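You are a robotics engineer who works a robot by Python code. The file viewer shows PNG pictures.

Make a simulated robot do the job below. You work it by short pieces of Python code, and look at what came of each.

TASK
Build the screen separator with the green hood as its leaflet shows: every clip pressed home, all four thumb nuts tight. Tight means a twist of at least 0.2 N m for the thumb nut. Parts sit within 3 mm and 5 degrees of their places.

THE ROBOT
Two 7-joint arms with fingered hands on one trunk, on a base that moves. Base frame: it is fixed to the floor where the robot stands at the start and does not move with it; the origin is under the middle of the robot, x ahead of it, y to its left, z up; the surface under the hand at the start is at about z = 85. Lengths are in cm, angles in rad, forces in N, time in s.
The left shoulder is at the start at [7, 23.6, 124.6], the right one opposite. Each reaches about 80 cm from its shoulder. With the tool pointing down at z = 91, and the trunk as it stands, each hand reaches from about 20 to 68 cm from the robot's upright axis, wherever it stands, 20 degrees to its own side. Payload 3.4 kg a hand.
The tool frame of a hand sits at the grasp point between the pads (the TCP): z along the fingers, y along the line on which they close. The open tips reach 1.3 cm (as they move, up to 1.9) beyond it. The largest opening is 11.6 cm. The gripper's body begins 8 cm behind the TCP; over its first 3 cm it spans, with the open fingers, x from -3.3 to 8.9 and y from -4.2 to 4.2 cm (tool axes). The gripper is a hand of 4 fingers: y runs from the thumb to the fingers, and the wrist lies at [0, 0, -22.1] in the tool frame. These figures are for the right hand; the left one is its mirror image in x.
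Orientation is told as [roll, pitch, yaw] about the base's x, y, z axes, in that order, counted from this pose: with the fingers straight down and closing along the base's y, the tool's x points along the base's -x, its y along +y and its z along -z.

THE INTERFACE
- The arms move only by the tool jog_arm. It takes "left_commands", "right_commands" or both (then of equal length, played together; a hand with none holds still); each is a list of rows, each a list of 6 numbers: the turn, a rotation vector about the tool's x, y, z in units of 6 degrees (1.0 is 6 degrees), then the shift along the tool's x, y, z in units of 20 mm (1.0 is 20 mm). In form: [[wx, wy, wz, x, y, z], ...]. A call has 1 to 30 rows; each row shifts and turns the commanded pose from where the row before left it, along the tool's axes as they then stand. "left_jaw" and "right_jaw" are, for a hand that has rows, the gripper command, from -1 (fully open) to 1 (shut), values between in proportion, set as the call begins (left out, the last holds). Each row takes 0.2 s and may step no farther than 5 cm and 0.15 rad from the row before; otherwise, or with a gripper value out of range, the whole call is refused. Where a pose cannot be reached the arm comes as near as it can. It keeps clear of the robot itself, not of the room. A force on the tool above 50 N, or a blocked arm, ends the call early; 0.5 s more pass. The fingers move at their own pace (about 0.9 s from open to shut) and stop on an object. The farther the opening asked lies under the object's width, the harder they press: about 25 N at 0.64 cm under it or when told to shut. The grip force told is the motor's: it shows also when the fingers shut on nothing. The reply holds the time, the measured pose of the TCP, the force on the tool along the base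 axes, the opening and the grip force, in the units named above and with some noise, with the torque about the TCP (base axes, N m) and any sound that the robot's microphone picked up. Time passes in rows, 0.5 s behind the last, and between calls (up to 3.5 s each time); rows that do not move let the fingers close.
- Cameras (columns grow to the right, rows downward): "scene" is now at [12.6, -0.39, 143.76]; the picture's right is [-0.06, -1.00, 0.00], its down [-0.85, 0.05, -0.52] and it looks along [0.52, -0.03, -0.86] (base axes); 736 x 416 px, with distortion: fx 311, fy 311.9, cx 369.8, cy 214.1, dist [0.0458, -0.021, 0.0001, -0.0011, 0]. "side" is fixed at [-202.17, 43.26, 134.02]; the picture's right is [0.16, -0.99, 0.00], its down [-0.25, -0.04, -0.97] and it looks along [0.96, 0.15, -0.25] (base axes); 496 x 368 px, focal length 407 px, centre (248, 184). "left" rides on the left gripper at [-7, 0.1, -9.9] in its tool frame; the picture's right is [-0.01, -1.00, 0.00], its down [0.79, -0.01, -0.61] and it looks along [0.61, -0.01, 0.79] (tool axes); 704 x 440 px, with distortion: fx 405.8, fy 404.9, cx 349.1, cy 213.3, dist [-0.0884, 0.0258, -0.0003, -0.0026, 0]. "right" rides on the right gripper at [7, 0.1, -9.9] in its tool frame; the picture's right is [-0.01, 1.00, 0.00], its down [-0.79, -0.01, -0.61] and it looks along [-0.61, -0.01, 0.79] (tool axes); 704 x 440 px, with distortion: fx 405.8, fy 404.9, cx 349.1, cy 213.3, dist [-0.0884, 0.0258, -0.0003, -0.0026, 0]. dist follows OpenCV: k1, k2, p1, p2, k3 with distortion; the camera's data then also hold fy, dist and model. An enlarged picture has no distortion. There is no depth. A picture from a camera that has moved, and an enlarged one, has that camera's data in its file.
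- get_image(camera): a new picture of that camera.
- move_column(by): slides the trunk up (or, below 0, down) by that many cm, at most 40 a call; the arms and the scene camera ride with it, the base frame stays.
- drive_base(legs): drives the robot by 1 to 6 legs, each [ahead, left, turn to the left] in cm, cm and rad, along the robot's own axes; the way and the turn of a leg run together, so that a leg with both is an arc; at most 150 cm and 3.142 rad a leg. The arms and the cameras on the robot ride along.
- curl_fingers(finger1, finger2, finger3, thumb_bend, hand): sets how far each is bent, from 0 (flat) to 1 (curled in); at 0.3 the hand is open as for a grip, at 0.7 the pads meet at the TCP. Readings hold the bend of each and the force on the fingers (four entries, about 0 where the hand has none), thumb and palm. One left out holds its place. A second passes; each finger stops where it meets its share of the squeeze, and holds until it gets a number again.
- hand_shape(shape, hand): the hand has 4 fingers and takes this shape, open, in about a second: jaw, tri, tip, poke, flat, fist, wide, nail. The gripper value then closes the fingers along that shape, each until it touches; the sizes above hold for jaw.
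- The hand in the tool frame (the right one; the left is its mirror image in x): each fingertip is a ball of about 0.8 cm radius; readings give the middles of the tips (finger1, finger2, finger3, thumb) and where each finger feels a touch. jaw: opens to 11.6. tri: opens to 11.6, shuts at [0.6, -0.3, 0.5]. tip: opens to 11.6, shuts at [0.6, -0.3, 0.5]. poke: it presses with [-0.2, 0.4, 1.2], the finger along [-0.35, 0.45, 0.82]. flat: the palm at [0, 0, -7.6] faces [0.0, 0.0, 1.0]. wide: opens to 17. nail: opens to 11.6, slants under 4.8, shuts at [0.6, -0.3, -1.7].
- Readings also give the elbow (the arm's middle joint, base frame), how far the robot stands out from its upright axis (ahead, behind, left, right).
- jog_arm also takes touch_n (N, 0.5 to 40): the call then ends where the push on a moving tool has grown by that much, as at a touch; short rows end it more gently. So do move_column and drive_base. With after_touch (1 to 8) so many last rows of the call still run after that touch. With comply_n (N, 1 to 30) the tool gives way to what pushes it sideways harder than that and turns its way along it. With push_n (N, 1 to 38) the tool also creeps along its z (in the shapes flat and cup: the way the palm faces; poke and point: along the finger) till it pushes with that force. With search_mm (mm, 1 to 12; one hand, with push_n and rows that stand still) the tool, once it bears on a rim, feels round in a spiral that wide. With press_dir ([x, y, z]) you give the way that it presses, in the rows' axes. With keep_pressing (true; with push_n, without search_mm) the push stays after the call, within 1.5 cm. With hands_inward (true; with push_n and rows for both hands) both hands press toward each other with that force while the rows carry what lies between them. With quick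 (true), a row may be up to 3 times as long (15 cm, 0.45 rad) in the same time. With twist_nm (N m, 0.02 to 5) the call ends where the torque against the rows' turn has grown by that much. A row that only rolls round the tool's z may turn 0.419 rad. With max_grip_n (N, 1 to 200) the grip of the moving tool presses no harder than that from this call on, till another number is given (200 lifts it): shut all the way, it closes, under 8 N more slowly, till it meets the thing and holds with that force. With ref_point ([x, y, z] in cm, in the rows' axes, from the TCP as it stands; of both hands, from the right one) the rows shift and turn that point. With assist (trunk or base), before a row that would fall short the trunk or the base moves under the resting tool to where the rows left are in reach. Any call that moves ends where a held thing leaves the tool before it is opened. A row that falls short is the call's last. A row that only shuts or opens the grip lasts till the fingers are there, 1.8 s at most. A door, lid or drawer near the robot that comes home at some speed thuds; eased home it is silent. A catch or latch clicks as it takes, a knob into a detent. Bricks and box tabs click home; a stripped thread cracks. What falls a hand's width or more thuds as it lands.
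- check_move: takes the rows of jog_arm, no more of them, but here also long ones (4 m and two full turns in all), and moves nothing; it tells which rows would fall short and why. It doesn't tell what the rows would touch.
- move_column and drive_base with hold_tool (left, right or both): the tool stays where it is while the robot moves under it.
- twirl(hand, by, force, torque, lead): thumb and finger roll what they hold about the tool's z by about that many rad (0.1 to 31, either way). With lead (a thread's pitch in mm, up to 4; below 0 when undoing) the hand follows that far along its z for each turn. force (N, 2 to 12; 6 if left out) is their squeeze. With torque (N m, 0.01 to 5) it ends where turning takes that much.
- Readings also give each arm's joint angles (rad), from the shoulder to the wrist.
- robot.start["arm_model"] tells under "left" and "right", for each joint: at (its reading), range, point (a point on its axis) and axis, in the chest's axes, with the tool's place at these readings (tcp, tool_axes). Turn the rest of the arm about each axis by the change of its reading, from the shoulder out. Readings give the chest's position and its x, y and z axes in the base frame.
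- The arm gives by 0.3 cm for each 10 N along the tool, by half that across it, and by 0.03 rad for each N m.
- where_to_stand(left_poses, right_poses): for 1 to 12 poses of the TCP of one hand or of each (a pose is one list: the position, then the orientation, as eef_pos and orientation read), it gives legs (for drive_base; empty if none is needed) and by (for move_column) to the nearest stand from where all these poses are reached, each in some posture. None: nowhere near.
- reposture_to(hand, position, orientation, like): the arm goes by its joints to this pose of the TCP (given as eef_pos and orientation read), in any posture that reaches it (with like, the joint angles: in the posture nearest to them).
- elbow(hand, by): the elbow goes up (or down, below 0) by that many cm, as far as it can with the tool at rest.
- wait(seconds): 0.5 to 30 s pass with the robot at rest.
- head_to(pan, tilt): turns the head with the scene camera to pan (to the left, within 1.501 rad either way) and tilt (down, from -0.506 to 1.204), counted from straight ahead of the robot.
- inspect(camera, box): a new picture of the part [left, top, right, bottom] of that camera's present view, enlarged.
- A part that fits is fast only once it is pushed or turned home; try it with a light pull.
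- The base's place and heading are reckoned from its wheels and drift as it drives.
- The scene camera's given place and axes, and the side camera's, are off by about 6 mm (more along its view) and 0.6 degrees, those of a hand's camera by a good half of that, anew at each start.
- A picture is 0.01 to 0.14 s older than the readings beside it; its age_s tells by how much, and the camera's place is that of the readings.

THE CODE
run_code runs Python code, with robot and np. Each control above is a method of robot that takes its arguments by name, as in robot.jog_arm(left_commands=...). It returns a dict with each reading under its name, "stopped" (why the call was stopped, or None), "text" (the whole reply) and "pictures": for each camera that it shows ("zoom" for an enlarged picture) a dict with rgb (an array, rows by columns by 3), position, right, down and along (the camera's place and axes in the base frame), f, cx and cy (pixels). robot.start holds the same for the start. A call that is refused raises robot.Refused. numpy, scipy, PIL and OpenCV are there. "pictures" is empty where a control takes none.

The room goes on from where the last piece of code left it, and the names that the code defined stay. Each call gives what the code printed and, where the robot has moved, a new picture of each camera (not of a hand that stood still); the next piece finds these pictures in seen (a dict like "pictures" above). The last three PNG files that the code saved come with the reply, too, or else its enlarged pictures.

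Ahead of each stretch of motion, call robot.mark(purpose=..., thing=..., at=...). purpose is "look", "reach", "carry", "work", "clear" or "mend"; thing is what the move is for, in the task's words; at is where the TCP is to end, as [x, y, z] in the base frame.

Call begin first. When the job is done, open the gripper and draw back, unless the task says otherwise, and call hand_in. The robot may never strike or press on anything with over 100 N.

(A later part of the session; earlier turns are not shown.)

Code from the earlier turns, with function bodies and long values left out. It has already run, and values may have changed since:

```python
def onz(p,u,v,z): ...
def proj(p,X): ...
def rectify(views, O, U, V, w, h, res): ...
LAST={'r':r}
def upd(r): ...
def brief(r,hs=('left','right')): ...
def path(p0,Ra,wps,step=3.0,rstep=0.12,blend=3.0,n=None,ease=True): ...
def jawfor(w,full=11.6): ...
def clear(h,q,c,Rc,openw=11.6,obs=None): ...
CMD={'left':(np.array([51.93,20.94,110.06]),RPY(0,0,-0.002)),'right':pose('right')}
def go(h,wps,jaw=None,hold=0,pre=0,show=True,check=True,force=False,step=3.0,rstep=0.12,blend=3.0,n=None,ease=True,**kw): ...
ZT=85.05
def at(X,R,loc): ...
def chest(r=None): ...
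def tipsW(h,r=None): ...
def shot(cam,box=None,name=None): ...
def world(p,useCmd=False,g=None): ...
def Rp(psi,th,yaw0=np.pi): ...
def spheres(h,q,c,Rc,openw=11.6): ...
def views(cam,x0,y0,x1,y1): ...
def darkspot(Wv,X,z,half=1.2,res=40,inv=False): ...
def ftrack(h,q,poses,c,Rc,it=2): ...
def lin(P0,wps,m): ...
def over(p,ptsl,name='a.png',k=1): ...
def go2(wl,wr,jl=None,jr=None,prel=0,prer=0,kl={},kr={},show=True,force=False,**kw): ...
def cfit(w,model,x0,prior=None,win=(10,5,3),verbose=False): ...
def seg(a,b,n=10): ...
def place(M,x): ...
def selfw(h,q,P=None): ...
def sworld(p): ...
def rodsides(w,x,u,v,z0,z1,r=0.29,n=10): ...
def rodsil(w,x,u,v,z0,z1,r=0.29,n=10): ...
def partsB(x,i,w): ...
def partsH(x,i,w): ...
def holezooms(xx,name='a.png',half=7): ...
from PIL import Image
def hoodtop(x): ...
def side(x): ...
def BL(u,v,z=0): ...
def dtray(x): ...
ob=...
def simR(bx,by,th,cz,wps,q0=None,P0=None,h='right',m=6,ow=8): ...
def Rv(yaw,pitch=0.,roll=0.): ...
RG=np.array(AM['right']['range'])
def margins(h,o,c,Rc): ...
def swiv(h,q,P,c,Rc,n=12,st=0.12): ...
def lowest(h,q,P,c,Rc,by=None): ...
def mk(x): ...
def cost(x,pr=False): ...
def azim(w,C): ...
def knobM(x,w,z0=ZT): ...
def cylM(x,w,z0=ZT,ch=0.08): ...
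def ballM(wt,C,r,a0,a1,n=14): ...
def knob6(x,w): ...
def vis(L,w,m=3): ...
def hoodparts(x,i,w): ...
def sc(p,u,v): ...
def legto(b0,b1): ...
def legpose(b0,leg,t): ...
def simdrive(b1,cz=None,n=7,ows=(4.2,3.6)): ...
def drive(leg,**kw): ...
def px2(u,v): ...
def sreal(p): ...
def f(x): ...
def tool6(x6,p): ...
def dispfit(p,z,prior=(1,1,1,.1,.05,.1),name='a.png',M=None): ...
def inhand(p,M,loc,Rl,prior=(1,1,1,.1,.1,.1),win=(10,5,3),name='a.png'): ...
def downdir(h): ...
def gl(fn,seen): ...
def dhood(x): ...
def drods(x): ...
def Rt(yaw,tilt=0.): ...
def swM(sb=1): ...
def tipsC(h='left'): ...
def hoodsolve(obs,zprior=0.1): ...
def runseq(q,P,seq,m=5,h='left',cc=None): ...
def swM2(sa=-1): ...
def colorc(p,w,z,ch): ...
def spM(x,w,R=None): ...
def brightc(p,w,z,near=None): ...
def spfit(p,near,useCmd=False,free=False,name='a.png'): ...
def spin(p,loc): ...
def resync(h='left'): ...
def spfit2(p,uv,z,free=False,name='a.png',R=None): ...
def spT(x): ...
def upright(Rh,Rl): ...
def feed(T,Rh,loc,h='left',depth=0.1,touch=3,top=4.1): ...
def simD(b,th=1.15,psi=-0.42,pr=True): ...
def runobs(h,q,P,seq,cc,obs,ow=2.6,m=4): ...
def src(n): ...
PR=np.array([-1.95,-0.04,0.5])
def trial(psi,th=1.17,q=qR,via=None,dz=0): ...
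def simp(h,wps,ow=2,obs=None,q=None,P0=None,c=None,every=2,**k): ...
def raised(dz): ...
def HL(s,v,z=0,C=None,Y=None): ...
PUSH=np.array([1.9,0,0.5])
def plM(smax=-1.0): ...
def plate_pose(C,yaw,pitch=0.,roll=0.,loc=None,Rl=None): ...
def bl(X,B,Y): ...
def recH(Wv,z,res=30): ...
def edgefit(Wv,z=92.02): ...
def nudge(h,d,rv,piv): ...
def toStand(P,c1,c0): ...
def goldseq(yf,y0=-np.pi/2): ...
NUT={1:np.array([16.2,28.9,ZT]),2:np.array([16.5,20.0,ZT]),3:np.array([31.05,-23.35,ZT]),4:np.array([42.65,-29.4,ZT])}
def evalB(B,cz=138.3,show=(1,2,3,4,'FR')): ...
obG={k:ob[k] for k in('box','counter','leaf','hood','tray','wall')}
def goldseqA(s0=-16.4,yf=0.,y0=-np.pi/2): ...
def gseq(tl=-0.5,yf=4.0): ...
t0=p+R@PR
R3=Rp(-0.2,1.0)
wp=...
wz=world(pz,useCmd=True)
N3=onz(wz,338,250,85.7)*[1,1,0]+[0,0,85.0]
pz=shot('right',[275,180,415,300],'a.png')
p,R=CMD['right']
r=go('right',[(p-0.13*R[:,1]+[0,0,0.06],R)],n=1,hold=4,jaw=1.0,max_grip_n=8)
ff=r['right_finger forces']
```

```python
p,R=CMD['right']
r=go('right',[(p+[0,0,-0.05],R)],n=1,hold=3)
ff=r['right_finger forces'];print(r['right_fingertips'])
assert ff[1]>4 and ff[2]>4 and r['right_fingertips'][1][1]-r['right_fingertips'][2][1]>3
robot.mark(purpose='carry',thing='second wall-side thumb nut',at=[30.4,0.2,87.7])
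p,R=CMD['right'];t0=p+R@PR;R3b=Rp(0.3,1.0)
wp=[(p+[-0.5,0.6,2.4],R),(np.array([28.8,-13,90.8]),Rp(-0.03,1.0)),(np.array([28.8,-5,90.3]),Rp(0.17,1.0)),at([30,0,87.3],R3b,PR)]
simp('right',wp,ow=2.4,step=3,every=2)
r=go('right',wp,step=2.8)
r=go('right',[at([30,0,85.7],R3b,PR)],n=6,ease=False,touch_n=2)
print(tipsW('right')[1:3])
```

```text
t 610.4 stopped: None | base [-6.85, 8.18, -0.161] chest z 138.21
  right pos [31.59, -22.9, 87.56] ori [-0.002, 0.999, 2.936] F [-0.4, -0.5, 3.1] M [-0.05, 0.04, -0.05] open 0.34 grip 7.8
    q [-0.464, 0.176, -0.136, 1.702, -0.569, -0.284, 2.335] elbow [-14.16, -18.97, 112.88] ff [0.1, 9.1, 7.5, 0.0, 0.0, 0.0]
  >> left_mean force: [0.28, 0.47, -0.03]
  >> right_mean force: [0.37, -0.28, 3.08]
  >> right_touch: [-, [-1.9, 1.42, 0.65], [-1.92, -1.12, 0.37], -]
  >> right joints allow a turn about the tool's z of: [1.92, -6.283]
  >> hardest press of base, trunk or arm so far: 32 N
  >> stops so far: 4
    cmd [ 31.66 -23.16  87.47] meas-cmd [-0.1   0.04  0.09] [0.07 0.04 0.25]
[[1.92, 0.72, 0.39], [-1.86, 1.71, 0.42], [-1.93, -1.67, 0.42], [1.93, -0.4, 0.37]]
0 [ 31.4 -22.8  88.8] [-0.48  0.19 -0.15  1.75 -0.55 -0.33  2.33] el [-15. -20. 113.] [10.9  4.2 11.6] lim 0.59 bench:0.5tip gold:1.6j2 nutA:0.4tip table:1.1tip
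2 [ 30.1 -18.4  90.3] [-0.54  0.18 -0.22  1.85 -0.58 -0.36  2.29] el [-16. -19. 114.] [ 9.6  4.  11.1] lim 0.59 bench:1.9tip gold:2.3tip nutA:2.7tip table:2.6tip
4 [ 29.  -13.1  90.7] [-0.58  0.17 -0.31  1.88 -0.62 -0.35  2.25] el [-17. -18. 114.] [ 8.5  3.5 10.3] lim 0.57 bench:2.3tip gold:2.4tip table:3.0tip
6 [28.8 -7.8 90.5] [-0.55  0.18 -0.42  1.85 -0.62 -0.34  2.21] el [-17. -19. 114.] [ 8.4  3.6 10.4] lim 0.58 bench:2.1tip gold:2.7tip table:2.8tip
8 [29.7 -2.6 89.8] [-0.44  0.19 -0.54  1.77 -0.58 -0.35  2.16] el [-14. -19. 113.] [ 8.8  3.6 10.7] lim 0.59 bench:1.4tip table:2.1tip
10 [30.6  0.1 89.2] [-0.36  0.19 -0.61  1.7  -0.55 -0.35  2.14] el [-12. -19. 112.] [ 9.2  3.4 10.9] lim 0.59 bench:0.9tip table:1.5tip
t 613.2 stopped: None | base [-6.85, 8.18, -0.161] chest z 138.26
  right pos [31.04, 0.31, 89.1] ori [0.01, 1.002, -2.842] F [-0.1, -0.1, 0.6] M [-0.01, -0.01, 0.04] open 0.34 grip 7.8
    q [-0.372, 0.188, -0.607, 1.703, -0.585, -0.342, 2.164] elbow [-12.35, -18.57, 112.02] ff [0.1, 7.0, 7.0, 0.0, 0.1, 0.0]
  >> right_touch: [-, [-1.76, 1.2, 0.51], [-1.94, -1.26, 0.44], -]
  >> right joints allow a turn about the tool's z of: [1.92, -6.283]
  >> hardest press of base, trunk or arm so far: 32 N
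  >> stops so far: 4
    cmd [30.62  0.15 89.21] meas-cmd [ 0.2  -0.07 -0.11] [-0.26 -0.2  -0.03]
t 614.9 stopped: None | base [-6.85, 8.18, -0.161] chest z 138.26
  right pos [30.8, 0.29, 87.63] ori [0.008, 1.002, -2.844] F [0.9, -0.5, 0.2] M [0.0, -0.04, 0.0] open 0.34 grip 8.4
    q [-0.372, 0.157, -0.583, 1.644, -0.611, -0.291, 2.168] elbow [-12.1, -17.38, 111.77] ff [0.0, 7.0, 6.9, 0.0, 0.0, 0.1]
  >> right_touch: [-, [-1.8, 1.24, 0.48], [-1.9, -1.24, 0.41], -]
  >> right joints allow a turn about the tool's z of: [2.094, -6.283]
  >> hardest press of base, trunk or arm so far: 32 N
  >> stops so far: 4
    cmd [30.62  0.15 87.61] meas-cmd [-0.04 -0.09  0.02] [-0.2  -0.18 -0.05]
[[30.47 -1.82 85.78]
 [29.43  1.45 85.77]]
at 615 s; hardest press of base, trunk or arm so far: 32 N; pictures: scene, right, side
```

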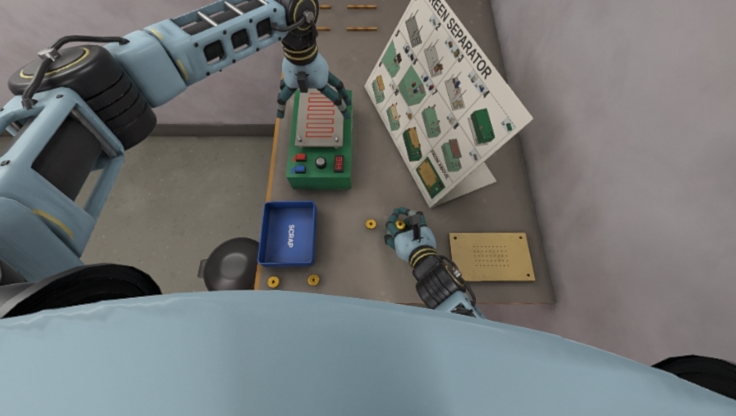

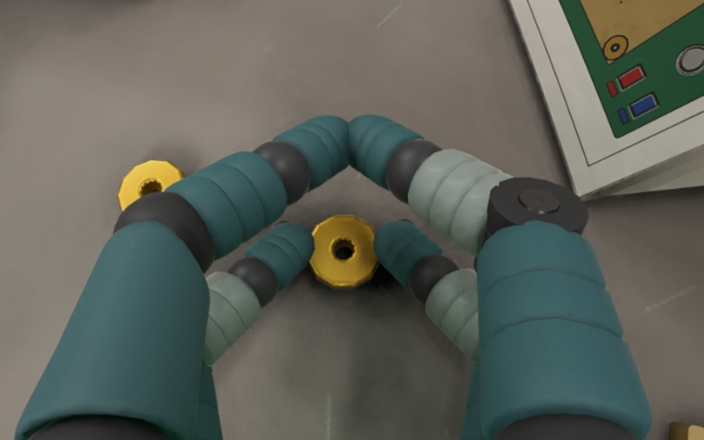

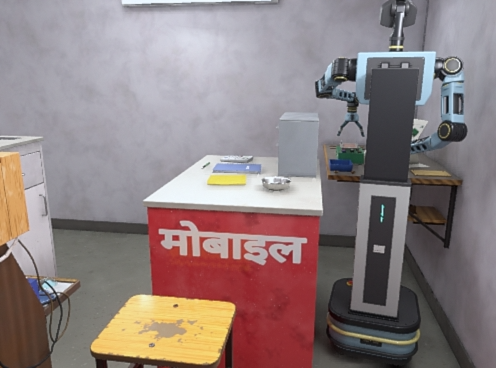

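```python
p,R=CMD['right']
wr=[(p+[-1.0,-0.4,2.5],R),(np.array([20,-9,91.5]),Rp(0.1,0.6)),(np.array([6,-19,90.5]),Rp(-0.12,0.0))]
q,P=simp('right',wr,ow=3.3,step=3,every=2)
vs=views('scene',430,205,560,305);Wg=[sworld(v) for v in vs]
GH=[darkspot(Wg,X,ZT+0.6,half=0.8,res=50) for X in((26.61,-12.95),(26.58,-28.33),(17.8,-12.9),(17.79,-28.3))];print(GH)
Image.fromarray(rectify(Wg,[30,-10,ZT+0.6],[0,-1,0],[-1,0,0],22,15,40)).save('a.png')
```

```text
0 [30.  -0.1 89. ] [-0.38  0.2  -0.6   1.71 -0.57 -0.34  2.16] el [-13. -19. 112.] [ 9.2  3.6 11.1] lim 0.6 bench:0.7tip table:1.3tip
2 [26.3 -3.3 90.6] [-0.47  0.33 -0.62  1.94 -0.45 -0.58  2.14] el [-15. -22. 114.] [ 8.7  5.7 14.2] lim 0.57 bench:2.3tip table:3.0tip
4 [22.1 -7.1 91.2] [-0.56  0.42 -0.57  2.12 -0.33 -0.81  2.13] el [-17. -25. 115.] [ 7.4  7.2 16.5] lim 0.39 wall:2.5elb bench:3.1tip gold:3.6tip table:3.8tip
6 [ 17.7 -10.6  91.3] [-0.64  0.5  -0.5   2.25 -0.2  -1.01  2.13] el [-19. -26. 117.] [ 5.9  8.5 18.6] lim 0.27 wall:0.5elb bench:3.5tip gold:3.5tip table:4.2tip
8 [ 13.1 -13.9  91. ] [-0.71  0.58 -0.4   2.32 -0.02 -1.17  2.13] el [-20. -28. 119.] [ 6.1  9.8 20.7] lim 0.19 wall:-1.4elb bench:3.5tip table:4.2tip
10 [  8.5 -17.2  90.7] [-0.78  0.65 -0.28  2.35  0.17 -1.3   2.14] el [-20. -30. 121.] [ 6.9 10.8 22.5] lim 0.16 wall:-3.2elb bench:4.2tip
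12 [  6.  -19.   90.5] [-0.82  0.68 -0.21  2.35  0.28 -1.37  2.14] el [-21. -31. 121.] [ 8.  11.4 23.3] lim 0.17 wall:-4.0elb
[(array([ 26.51, -13.01,  85.65]), np.float64(0.7168538765014191)), (array([ 26.53, -28.42,  85.65]), np.float64(0.7143629396391258)), (array([ 17.25, -12.8 ,  85.65]), np.float64(0.8978949157481096)), (array([ 17.72, -28.43,  85.65]), np.float64(0.7140063821227085))]
at 615 s; hardest press of base, trunk or arm so far: 32 N; pictures: a.png
```

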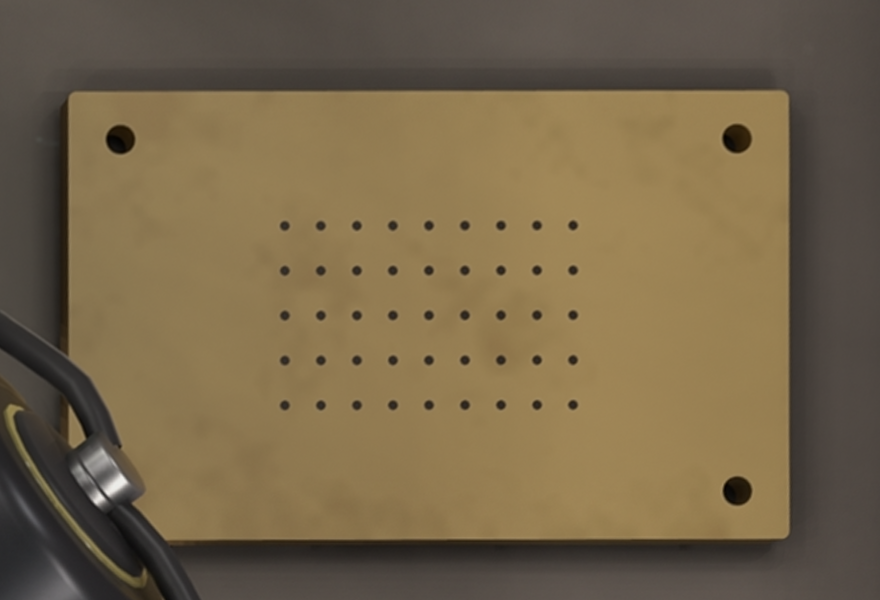

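```python
cA=chest();qL=np.array(LAST['r']['left_joint angles']);qR=np.array(LAST['r']['right_joint angles'])
oL=ftrack('left',qL,lin(CMD['left'],gseq(),5),*cA,3)
SL=[s for o_ in oL for s in spheres('left',o_[0],*cA,12.6)];XL=np.array([s[0] for s in SL]);rL=np.array([s[1] for s in SL])
res=[]
for P_ in([6,-19,90.5],[8,-17,91],[6,-15,90.5],[9,-19,91],[4,-16,88],[7,-21,91]):
  for ps_ in(-0.4,-0.6,-0.8):
    for th in(0.0,0.2):
        wr=[(p+[-1.0,-0.4,2.5],R),(np.array([20,-8,91.5]),Rp(-0.1+ps_*0.3,0.6)),(np.array(P_,float),Rp(ps_,th))]
        o=ftrack('right',qR,lin(CMD['right'],wr,5),*cA,3);Q=np.array([x[0] for x in o])
        wall=min(clear('right',x[0],*cA,3.3,{'wall':ob['wall']})['wall'][0] for x in o);sw=np.min([selfw('right',x[0]) for x in o],0)
        lim=min((Q-RG[:,0]).min(),(RG[:,1]-Q).min())
        dl=min((np.linalg.norm(XL-s[0],axis=1)-rL-s[1]).min() for s in spheres('right',Q[-1],*cA,3.3))
        res.append((round(min(wall-1,sw[1]-0.5,sw[2]-2,lim*15-1,dl-2),1),P_,ps_,th,wall,sw.round(1),round(lim,2),round(dl,1)))
for x in sorted(res,key=lambda x:-x[0])[:8]: print(x)
```

```text
(np.float64(1.2), [6, -19, 90.5], -0.4, 0.0, 7.0, array([3.6, 1.7, 7.2]), np.float64(0.16), np.float64(4.3))
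(np.float64(1.2), [6, -15, 90.5], -0.4, 0.0, 7.2, array([3.2, 1.7, 7.2]), np.float64(0.16), np.float64(3.8))
(np.float64(1.2), [4, -16, 88], -0.4, 0.0, 7.2, array([3.6, 1.7, 7.2]), np.float64(0.22), np.float64(3.9))
(np.float64(1.2), [7, -21, 91], -0.4, 0.0, 6.0, array([3.6, 1.7, 7.2]), np.float64(0.16), np.float64(3.6))
(np.float64(1.0), [8, -17, 91], -0.4, 0.2, 7.2, array([3.4, 1.7, 7.2]), np.float64(0.13), np.float64(3.2))
(np.float64(0.9), [7, -21, 91], -0.4, 0.2, 4.7, array([3.6, 1.7, 7.2]), np.float64(0.13), np.float64(4.1))
(np.float64(0.8), [8, -17, 91], -0.4, 0.0, 7.2, array([3.5, 1.7, 7.2]), np.float64(0.18), np.float64(2.8))
(np.float64(0.8), [6, -15, 90.5], -0.4, 0.2, 7.2, array([3. , 1.7, 7.2]), np.float64(0.12), np.float64(5.0))
at 615 s; hardest press of base, trunk or arm so far: 32 N; pictures: none, as the robot has not moved
```

```python
GC=np.array([22.12,-20.72,ZT+0.6]);y0=-np.pi/2;RGo=Rt(y0,-0.5)
wr=[(p+[-1.0,-0.4,2.5],R),(np.array([20,-8,91.5]),Rp(-0.2,0.6)),(np.array([6,-18,90.5]),Rp(-0.36,0.05))]
wl=[(np.array([36,8,101.]),Rt(-0.6,-0.2)),(np.array([23.5,-9,94.]),Rt(y0*0.9,-0.5)),at([22.12,-14.4,88.6],RGo,PUSH)]
PR_=[CMD['right']]*3+path(*CMD['right'],wr,step=3.0,rstep=0.13);PL_=[CMD['left']]*9+path(*CMD['left'],wl,step=3.0,rstep=0.13)
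n=max(len(PR_),len(PL_));print(len(PR_),len(PL_));PR_+=[PR_[-1]]*(n-len(PR_));PL_+=[PL_[-1]]*(n-len(PL_))
oR=ftrack('right',qR,PR_,*cA,3);oL=ftrack('left',qL,PL_,*cA,3)
def gap(qa,qb,owl=12.8,owr=3.3):
    A=spheres('left',qa,*cA,owl);X=np.array([s[0] for s in A]);rr=np.array([s[1] for s in A])
    return min((np.linalg.norm(X-s[0],axis=1)-rr-s[1]).min() for s in spheres('right',qb,*cA,owr))
print([round(gap(a[0],b[0]),1) for a,b in zip(oL,oR)])
print(min(clear('right',x[0],*cA,3.3,{'wall':ob['wall']})['wall'][0] for x in oR),np.min([selfw('right',x[0]) for x in oR],0),np.min([selfw('left',x[0]) for x in oL],0))
print([min(clear('left',x[0],*cA,12.8,{k:ob[k]})[k] for x in oL) for k in('leaf','rods','knob')])
```

```text
17 27
[np.float64(22.0), np.float64(22.0), np.float64(22.0), np.float64(21.9), np.float64(22.9), np.float64(24.6), np.float64(26.4), np.float64(28.4), np.float64(30.3), np.float64(30.3), np.float64(29.1), np.float64(28.1), np.float64(27.3), np.float64(26.6), np.float64(25.9), np.float64(24.8), np.float64(22.9), np.float64(20.1), np.float64(17.4), np.float64(14.9), np.float64(12.1), np.float64(9.4), np.float64(7.0), np.float64(5.4), np.float64(5.0), np.float64(4.8), np.float64(4.6)]
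6.3 [3.77 2.46 8.52] [11.41  2.57 28.75]
[(4.6, 'tip'), (3.9, 'tip'), (5.9, 'tip')]
at 615 s; hardest press of base, trunk or arm so far: 32 N; pictures: none, as the robot has not moved
```

```python
robot.mark(purpose='reach',thing='gold plate',at=[22.1,-15.8,87.3])
r=go2(wl,wr,jr=jawfor(3.3),prel=9,prer=3,kl=dict(step=3.0,rstep=0.13),kr=dict(step=3.0,rstep=0.13))
pG=shot('left');print(r['left_fingertips'])
```

```text
t 622.3 stopped: None | base [-6.85, 8.18, -0.161] chest z 138.25
  left pos [22.33, -15.69, 89.95] ori [-0.007, -0.492, -1.576] F [-0.1, -0.1, -0.2] M [0.03, 0.01, 0.04] open 12.93 grip 0.0
    q [0.908, -0.042, -1.82, 1.302, -2.271, 0.749, -1.401] elbow [23.72, 23.23, 120.92] ff [0.0, 0.1, 0.0, 0.1, 0.1, 0.1]
  right pos [6.07, -17.51, 90.61] ori [0.003, 0.05, 2.775] F [-0.4, 0.5, -0.6] M [0.01, 0.0, -0.01] open 3.27 grip 0.1
    q [-0.932, 0.267, -0.112, 2.372, 0.042, -1.374, 2.051] elbow [-24.62, -19.76, 120.18] ff [0.0, 0.1, 0.0, 0.1, 0.1, 0.0]
  >> left joints allow a turn about the tool's z of: [2.269, -2.618]
  >> right joints allow a turn about the tool's z of: [1.047, -6.109]
  >> hardest press of base, trunk or arm so far: 32 N
  >> stops so far: 4
    left cmd [ 22.12 -15.83  89.95] meas-cmd [ 0.12 -0.16  0.  ]
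    right cmd [  6.  -18.   90.5] meas-cmd [-0.01  0.06  0.11]
[[-1.88, 7.15, 0.07], [1.82, 7.18, 0.13], [1.86, -7.16, 0.17], [-1.9, -7.19, 0.12]]
at 622 s; hardest press of base, trunk or arm so far: 32 N; pictures: scene, right, left, side
```

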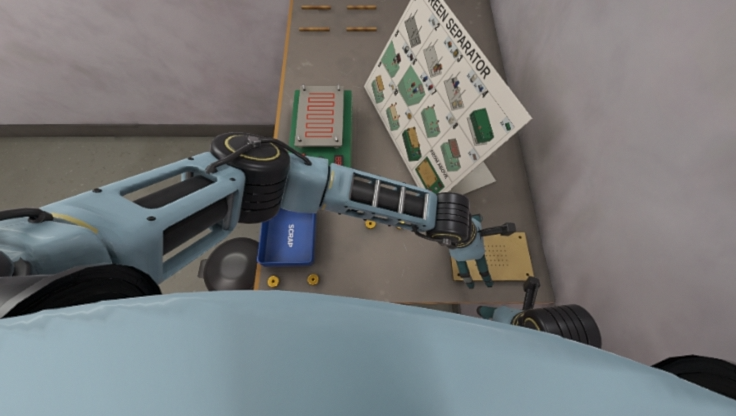

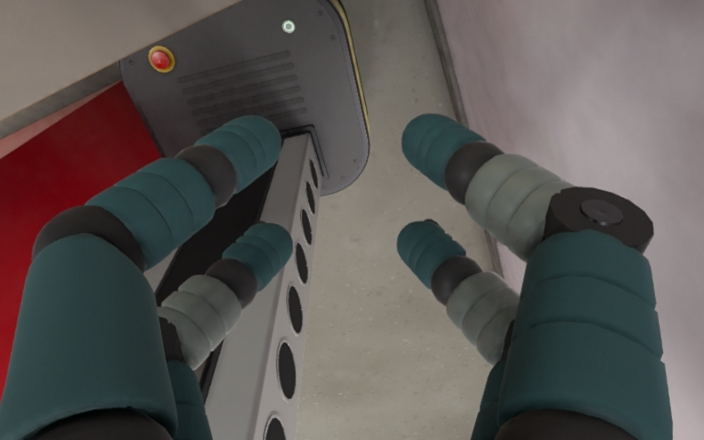

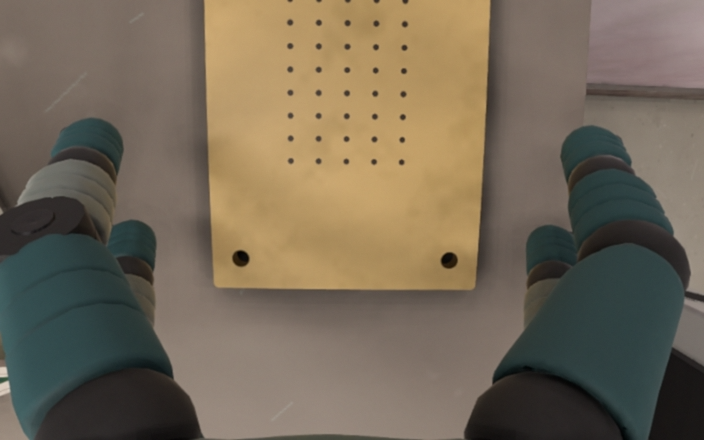

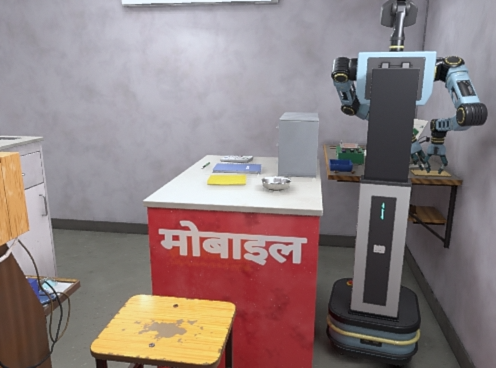

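```python
w=world(pG,useCmd=True);M=plM(1.5)
xg,e,n=cfit(w,lambda x:place(M,x),np.r_[GC,0,0,y0],prior=np.array([1,1,1,.02,.02,.1]),win=(10,5,3,2));print(np.round(xg,3).tolist(),e,n)
z1=shot('scene',[280,75,370,160],'a.png')
```

```text
[22.056, -20.582, 85.672, 0.006, -0.008, -1.572] 0.14 80
at 622 s; hardest press of base, trunk or arm so far: 32 N; pictures: a.png
```

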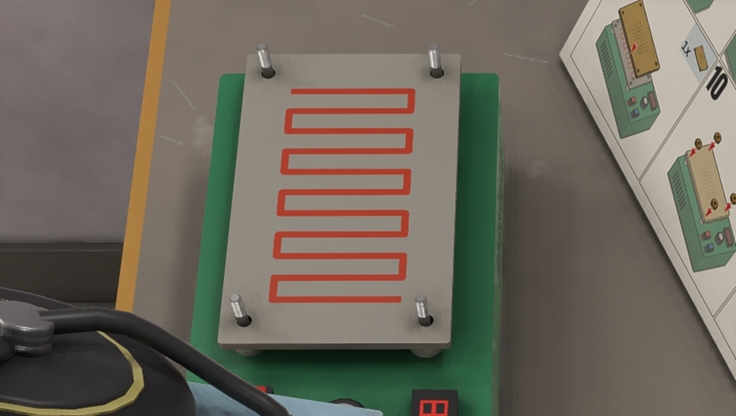

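```python
RGo=Rt(-1.572,-0.5);TG=np.array([22.06,-14.33,85.02])
r=go('left',[at(TG+[0,0,1.5],RGo,PUSH),at(TG+[0,0,0.6],RGo,PUSH)],jaw=jawfor(11.9,17),n=9,blend=0.4,ease=False,touch_n=2.5,max_grip_n=10)
print(r['left_fingertips']);print(tipsW('left'))
pG=shot('left');w=world(pG)
xg,e,n=cfit(w,lambda x:place(plM(-3),x),np.r_[22.15,-20.72,85.65,0,0,y0],prior=np.array([1,1,1,.02,.02,.1]),win=(10,5,3,2));print(np.round(xg,3).tolist(),e,n)
```

```text
t 625.2 stopped: stopped in row 9 (left hand): the force on the tool changed by as much as was asked; the commanded pose now lies on the row's line, as far along as the tool got | base [-6.85, 8.18, -0.161] chest z 138.25
  left pos [22.14, -15.34, 86.88] ori [-0.002, -0.493, -1.579] F [-0.4, -0.2, 2.4] M [0.05, -0.05, -0.02] open 11.81 grip 0.1
    q [0.855, -0.079, -1.848, 1.182, -2.265, 0.674, -1.452] elbow [22.5, 22.42, 119.92] ff [0.0, 1.6, 0.9, 0.0, 0.1, 0.0]
  >> left_touch: [-, [2.23, 6.89, 0.9], [2.19, -6.8, 0.91], -]
  >> left joints allow a turn about the tool's z of: [2.094, -2.443]
  >> hardest press of base, trunk or arm so far: 32 N
  >> stops so far: 4
  >> stopped in row 9 (left hand): the force on the tool changed by as much as was asked; the commanded pose now lies on the row's line, as far along as the tool got
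[[-1.94, 6.71, 0.41], [1.91, 6.79, 0.33], [1.94, -6.82, 0.43], [-1.94, -6.84, 0.44]]
[[ 28.76 -17.55  87.43]
 [ 28.83 -14.12  85.67]
 [ 15.22 -14.13  85.6 ]
 [ 15.2  -17.55  87.42]]
[21.989, -20.528, 85.653, 0.003, -0.004, -1.572] 0.1 80
at 625 s; hardest press of base, trunk or arm so far: 32 N; pictures: scene, left, side
```

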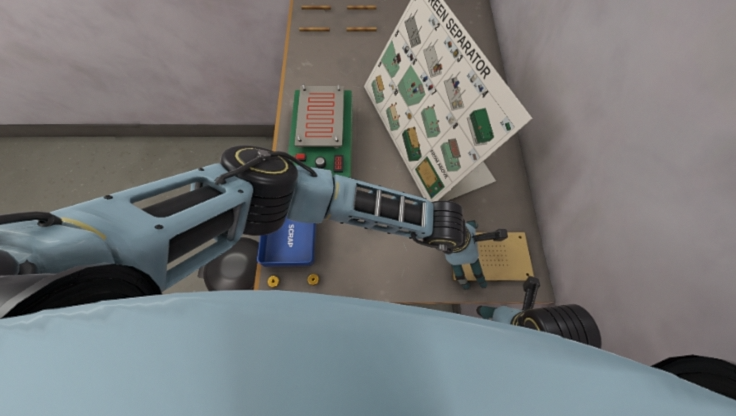

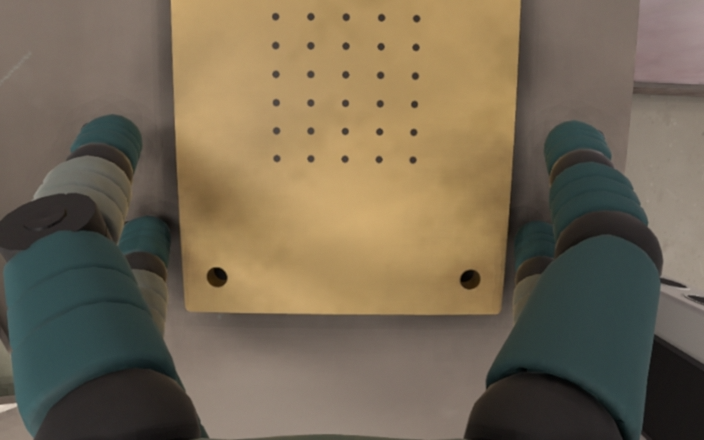

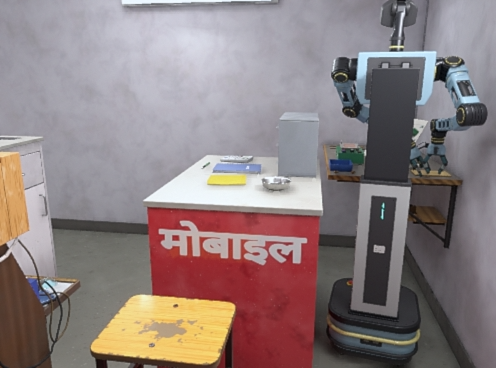

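```python
r=go('left',[],hold=4,jaw=jawfor(10.65,17),max_grip_n=10)
print(r['left_fingertips']);print(tipsW('left'))
```

```text
t 627.0 stopped: None | base [-6.85, 8.18, -0.161] chest z 138.26
  left pos [22.21, -15.53, 87.0] ori [0.0, -0.493, -1.579] F [0.1, -0.1, 3.7] M [0.03, -0.13, 0.02] open 10.63 grip 0.1
    q [0.857, -0.077, -1.848, 1.185, -2.271, 0.677, -1.447] elbow [22.5, 22.42, 119.92] ff [0.0, 4.1, 2.2, 0.0, 0.0, 0.0]
  >> left_mean force: [-0.32, 0.16, 3.79]
  >> left_touch: [-, [2.22, 6.56, 0.81], [2.06, -6.12, 0.59], -]
  >> right_mean force: [0.05, -0.05, 0.22]
  >> left joints allow a turn about the tool's z of: [2.094, -2.443]
  >> hardest press of base, trunk or arm so far: 32 N
  >> stops so far: 4
    cmd [ 22.16 -15.69  86.96] meas-cmd [-0.05 -0.14  0.04] [0.18 0.03 0.04]
[[-1.9, 6.03, 0.47], [1.9, 6.26, 0.41], [1.89, -6.32, 0.4], [-1.99, -6.12, 0.49]]
[[ 28.15 -17.72  87.49]
 [ 28.38 -14.35  85.74]
 [ 15.8  -14.35  85.75]
 [ 16.   -17.81  87.51]]
at 627 s; hardest press of base, trunk or arm so far: 32 N; pictures: scene, left, side
```

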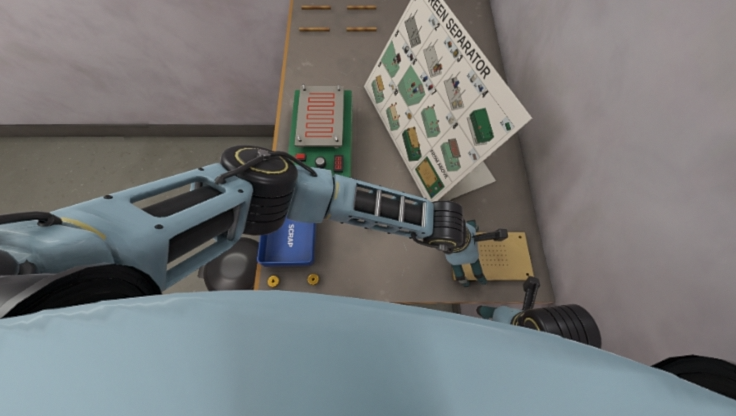

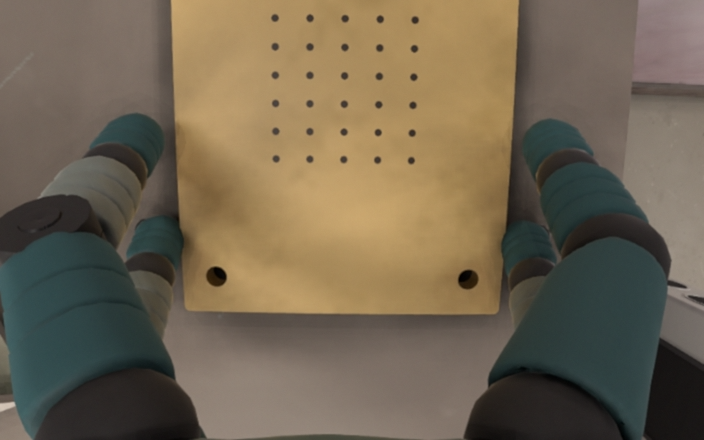

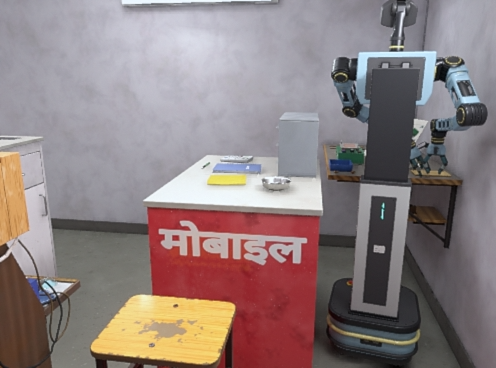

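```python
r=upd(robot.curl_fingers(finger1=0.27,finger2=0.44,finger3=0.44,thumb_bend=0.27,hand='left'));brief(r,('left',))
print(r['left_fingertips'],r['left_bend']);print(tipsW('left'))
```

```text
t 628.2 stopped: None | base [-6.85, 8.18, -0.161] chest z 138.26
  left pos [22.16, -15.51, 87.03] ori [-0.004, -0.493, -1.579] F [-2.4, 0.0, 4.1] M [0.11, -0.06, 0.0] open 12.29 grip 2.7
    q [0.857, -0.077, -1.848, 1.185, -2.265, 0.677, -1.45] elbow [22.5, 22.42, 119.92] ff [0.1, 2.9, 3.2, 0.0, 0.0, 0.0]
  >> left_mean force: [-1.62, -0.03, 3.94]
  >> left_touch: [-, [2.22, 6.58, 0.71], [2.08, -6.19, 0.73], -]
  >> right_mean force: [-0.24, 0.12, -0.1]
  >> hardest press of base, trunk or arm so far: 32 N
  >> stops so far: 4
[[-1.92, 6.91, 0.41], [1.92, 6.44, 0.42], [1.85, -6.24, 0.42], [-1.93, -6.94, 0.43]] [0.27, 0.32, 0.33, 0.21]
[[ 28.98 -17.71  87.55]
 [ 28.51 -14.33  85.73]
 [ 15.83 -14.37  85.81]
 [ 15.13 -17.7   87.59]]
at 628 s; hardest press of base, trunk or arm so far: 32 N; pictures: scene, left, side
```

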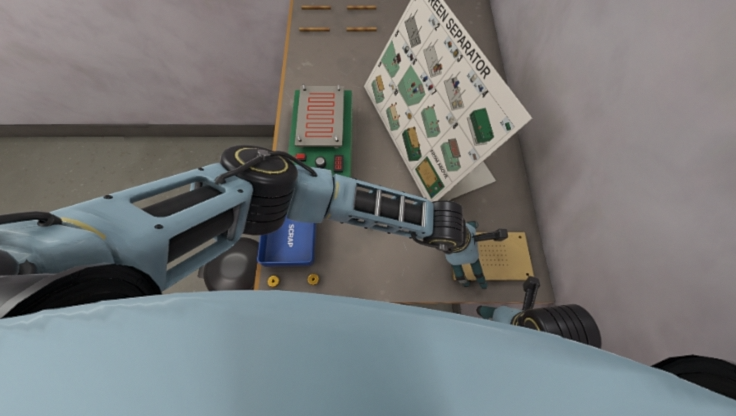

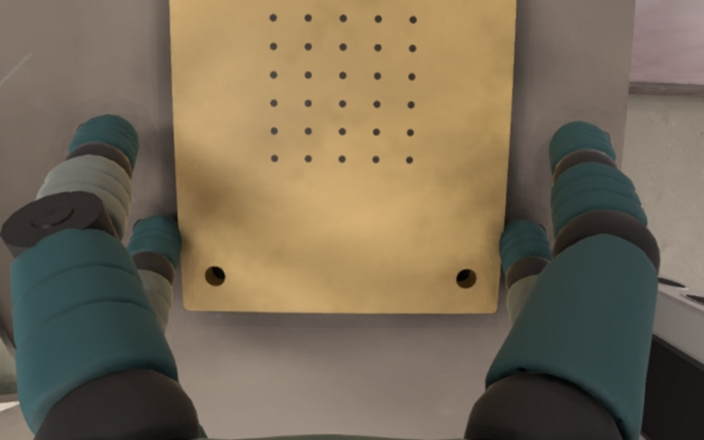

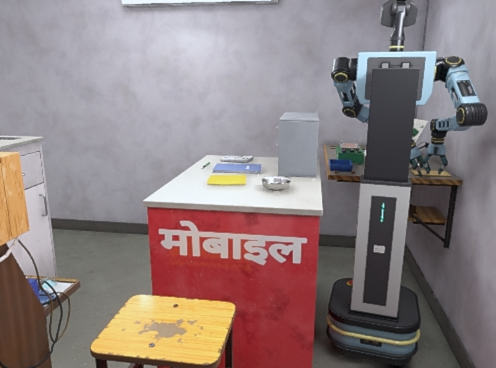

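```python
p,R=CMD['left']
r=go('left',[(p+[0,0,0.1],R)],n=1,hold=3,max_grip_n=40)
print(r['left_fingertips'],r['left_bend']);print(tipsW('left'))
```

```text
t 629.1 stopped: None | base [-6.85, 8.18, -0.161] chest z 138.25
  left pos [22.23, -15.55, 87.05] ori [-0.004, -0.493, -1.579] F [-1.1, 0.0, 0.6] M [-0.01, -0.01, -0.03] open 12.33 grip 2.1
    q [0.857, -0.075, -1.848, 1.19, -2.267, 0.677, -1.449] elbow [22.33, 22.32, 119.89] ff [0.1, 1.7, 2.6, 0.0, 0.0, 0.1]
  >> left_mean force: [-1.19, -0.21, 0.13]
  >> left_touch: [-, [1.89, 5.75, 0.34], [1.82, -5.51, 0.42], -]
  >> right_mean force: [-0.15, -0.08, -0.2]
  >> left joints allow a turn about the tool's z of: [2.094, -2.443]
  >> hardest press of base, trunk or arm so far: 32 N
  >> stops so far: 4
    cmd [ 22.16 -15.69  87.06] meas-cmd [-0.03 -0.16 -0.01] [ 0.18  0.23 -0.07]
[[-1.92, 6.91, 0.41], [1.92, 6.44, 0.42], [1.94, -6.11, 0.35], [-1.93, -6.94, 0.43]] [0.27, 0.31, 0.33, 0.21]
[[ 29.05 -17.75  87.57]
 [ 28.58 -14.37  85.75]
 [ 16.03 -14.29  85.85]
 [ 15.2  -17.74  87.61]]
at 629 s; hardest press of base, trunk or arm so far: 32 N; pictures: scene, side
```

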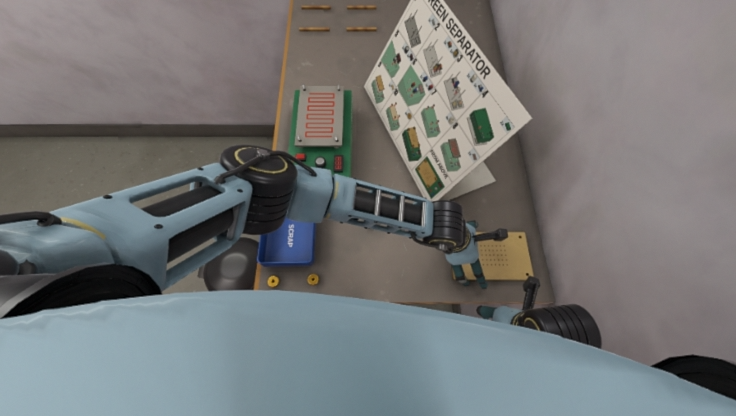

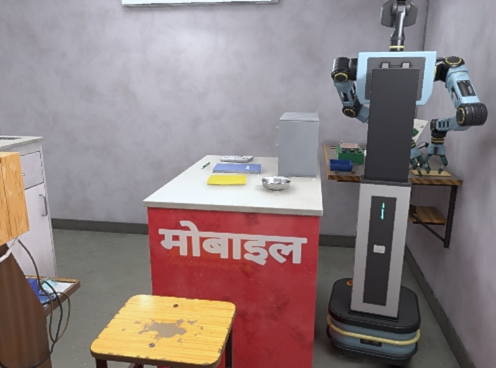

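```python
r=upd(robot.curl_fingers(finger2=0.44,finger3=0.44,hand='left'));brief(r,('left',))
print(r['left_fingertips'],r['left_bend']);print(tipsW('left'))
```

```text
t 630.0 stopped: None | base [-6.85, 8.18, -0.161] chest z 138.26
  left pos [22.24, -15.55, 87.05] ori [-0.004, -0.493, -1.579] F [-0.6, 0.6, 0.4] M [-0.02, -0.05, 0.0] open 12.33 grip 3.1
    q [0.857, -0.075, -1.848, 1.19, -2.267, 0.677, -1.449] elbow [22.33, 22.32, 119.89] ff [0.0, 3.1, 3.8, 0.0, 0.0, 0.1]
  >> left_mean force: [-0.81, -0.04, 0.2]
  >> left_touch: [-, [1.87, 5.82, 0.36], [1.94, -5.51, 0.4], -]
  >> right_mean force: [0.04, 0.05, 0.11]
  >> hardest press of base, trunk or arm so far: 32 N
  >> stops so far: 4
[[-1.92, 6.91, 0.41], [1.92, 6.44, 0.42], [1.94, -6.11, 0.35], [-1.93, -6.94, 0.43]] [0.27, 0.32, 0.34, 0.21]
[[ 29.06 -17.75  87.57]
 [ 28.59 -14.37  85.75]
 [ 16.04 -14.29  85.85]
 [ 15.21 -17.74  87.61]]
at 630 s; hardest press of base, trunk or arm so far: 32 N; pictures: scene, side
```

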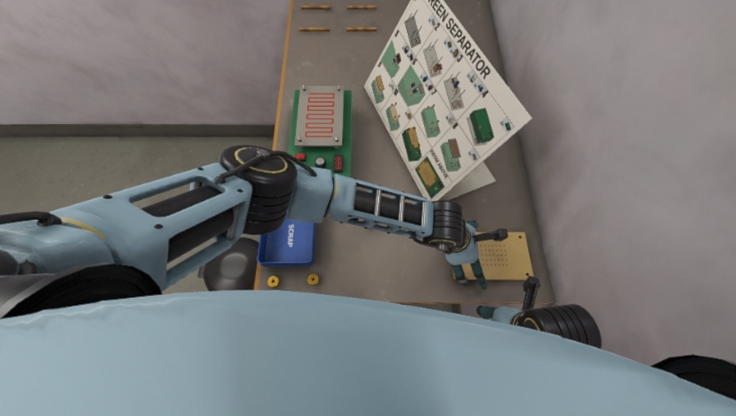

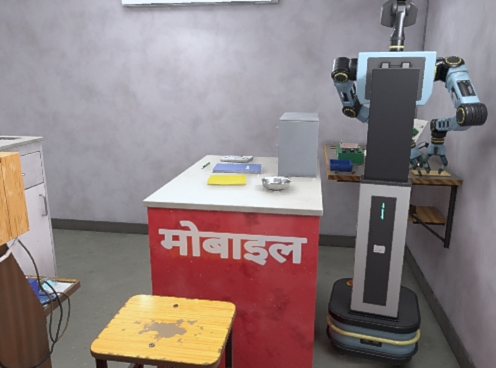

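```python
robot.mark(purpose='carry',thing='gold plate',at=[8.7,4.0,85.8])
PB=np.array([1.9,0,0.35]);p,R=CMD['left'];t0=p+R@PB;print(t0)
wp=[at([21.3,-5.8,t0[2]],Rt(y0+0.25,-0.17),PB),at([14.8,1.3,t0[2]],Rt(y0+0.95,-0.06),PB)]
simp('left',wp,ow=12.3,obs=obG,every=3,step=1.5,rstep=0.07)
r=go('left',wp,step=1.5,rstep=0.07,hold=1)
print(r['left_fingertips']);print(tipsW('left'))
```

```text
[ 22.17 -14.19  85.84]
0 [ 22.1 -15.   87. ] [ 0.86 -0.06 -1.85  1.2  -2.27  0.71 -1.42] el [ 22.  22. 120.] [11.2  1.9 27.7] lim 0.34 
3 [ 21.9 -11.   86.7] [ 0.88 -0.02 -1.85  1.3  -2.31  0.91 -1.25] el [ 22.  23. 120.] [11.1  2.5 28.4] lim 0.38 
6 [21.3 -7.5 86.5] [ 0.88  0.01 -1.85  1.37 -2.32  1.06 -1.08] el [ 23.  24. 120.] [10.9  2.9 28.8] lim 0.41 
9 [20.  -5.  86.4] [ 0.85  0.06 -1.84  1.46 -2.38  1.15 -0.86] el [ 22.  26. 120.] [10.3  3.2 28.7] lim 0.46 
12 [18.4 -2.8 86.4] [ 0.81  0.12 -1.83  1.55 -2.44  1.22 -0.63] el [ 22.  27. 119.] [ 9.6  3.5 28.5] lim 0.43 
15 [16.9 -0.6 86.3] [ 0.76  0.17 -1.81  1.62 -2.49  1.29 -0.42] el [ 21.  29. 118.] [ 8.9  3.9 28.2] lim 0.38 
17 [16.3  0.2 86.3] [ 0.74  0.19 -1.8   1.65 -2.5   1.31 -0.35] el [ 21.  29. 118.] [ 8.7  4.  28.1] lim 0.36 
t 634.1 stopped: None | base [-6.85, 8.18, -0.161] chest z 138.26
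  left pos [16.52, 0.37, 86.31] ori [-0.003, -0.056, -0.63] F [0.5, -1.4, 2.9] M [-0.01, 0.04, -0.12] open 12.33 grip 4.1
    q [0.74, 0.183, -1.813, 1.653, -2.501, 1.314, -0.34] elbow [21.61, 29.85, 117.46] ff [0.0, 3.9, 4.5, 0.0, 0.0, 0.0]
  >> left_touch: [-, [1.92, 5.77, 0.45], [1.83, -5.54, 0.43], -]
  >> left joints allow a turn about the tool's z of: [3.142, -3.665]
  >> hardest press of base, trunk or arm so far: 32 N
  >> stops so far: 4
    cmd [16.33  0.21 86.31] meas-cmd [-0.03 -0.19  0.  ] [-0.01  0.29 -0.06]
[[-1.92, 6.91, 0.41], [1.92, 6.44, 0.42], [1.94, -6.11, 0.35], [-1.93, -6.94, 0.43]]
[[21.9   4.51 85.99]
 [18.51  6.36 85.76]
 [11.18 -3.83 85.87]
 [13.84 -6.76 86.01]]
at 634 s; hardest press of base, trunk or arm so far: 32 N; pictures: scene, left, side
```

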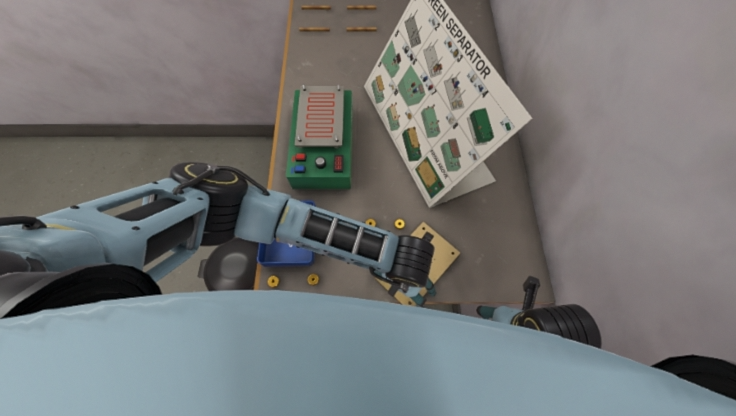

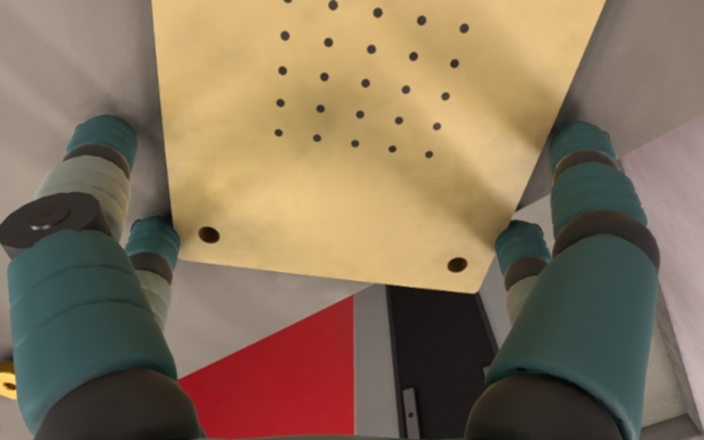

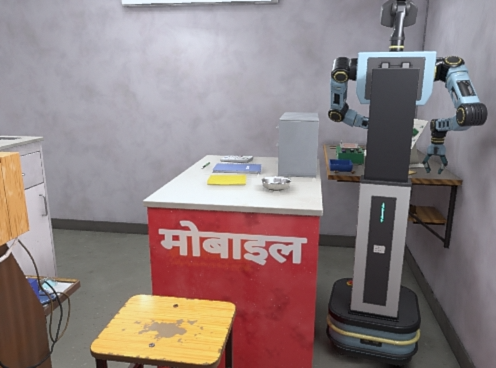

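```python
pG=shot('left');w=world(pG,useCmd=True)
a,b=onz(w,209,234.5,85.65),onz(w,457,264.5,85.65);d=a-b;yw=np.arctan2(d[1],d[0])-np.pi/2;c=(a+b)/2+7.7*np.array([np.cos(yw),np.sin(yw),0]);print(a,b,np.linalg.norm(d),yw,c)
M=[seg([-9,-5.2,0],[-9,5.2,0],16),seg([-6,5.6,0],[0,5.6,0],16),seg([-2,-5.6,0],[0.5,-5.6,0],10),plM()[3],plM()[4]]
xg,e,n=cfit(w,lambda x:place(M,x),np.r_[c,0,0,yw],prior=np.array([1,1,1,.02,.02,.1]),win=(8,4,2));print(np.round(xg,3).tolist(),e,n)
over(pG,[proj(w,L) for L in place(M,xg)],'a.png',k=2)
```

```text
[17.55  4.97 85.65] [11.48 -1.4  85.65] 8.79703379451752 -0.7616628709677483 [20.09 -3.53 85.65]
[20.08, -3.54, 85.705, 0.003, -0.005, -0.764] 0.11 72
at 634 s; hardest press of base, trunk or arm so far: 32 N; pictures: a.png
```

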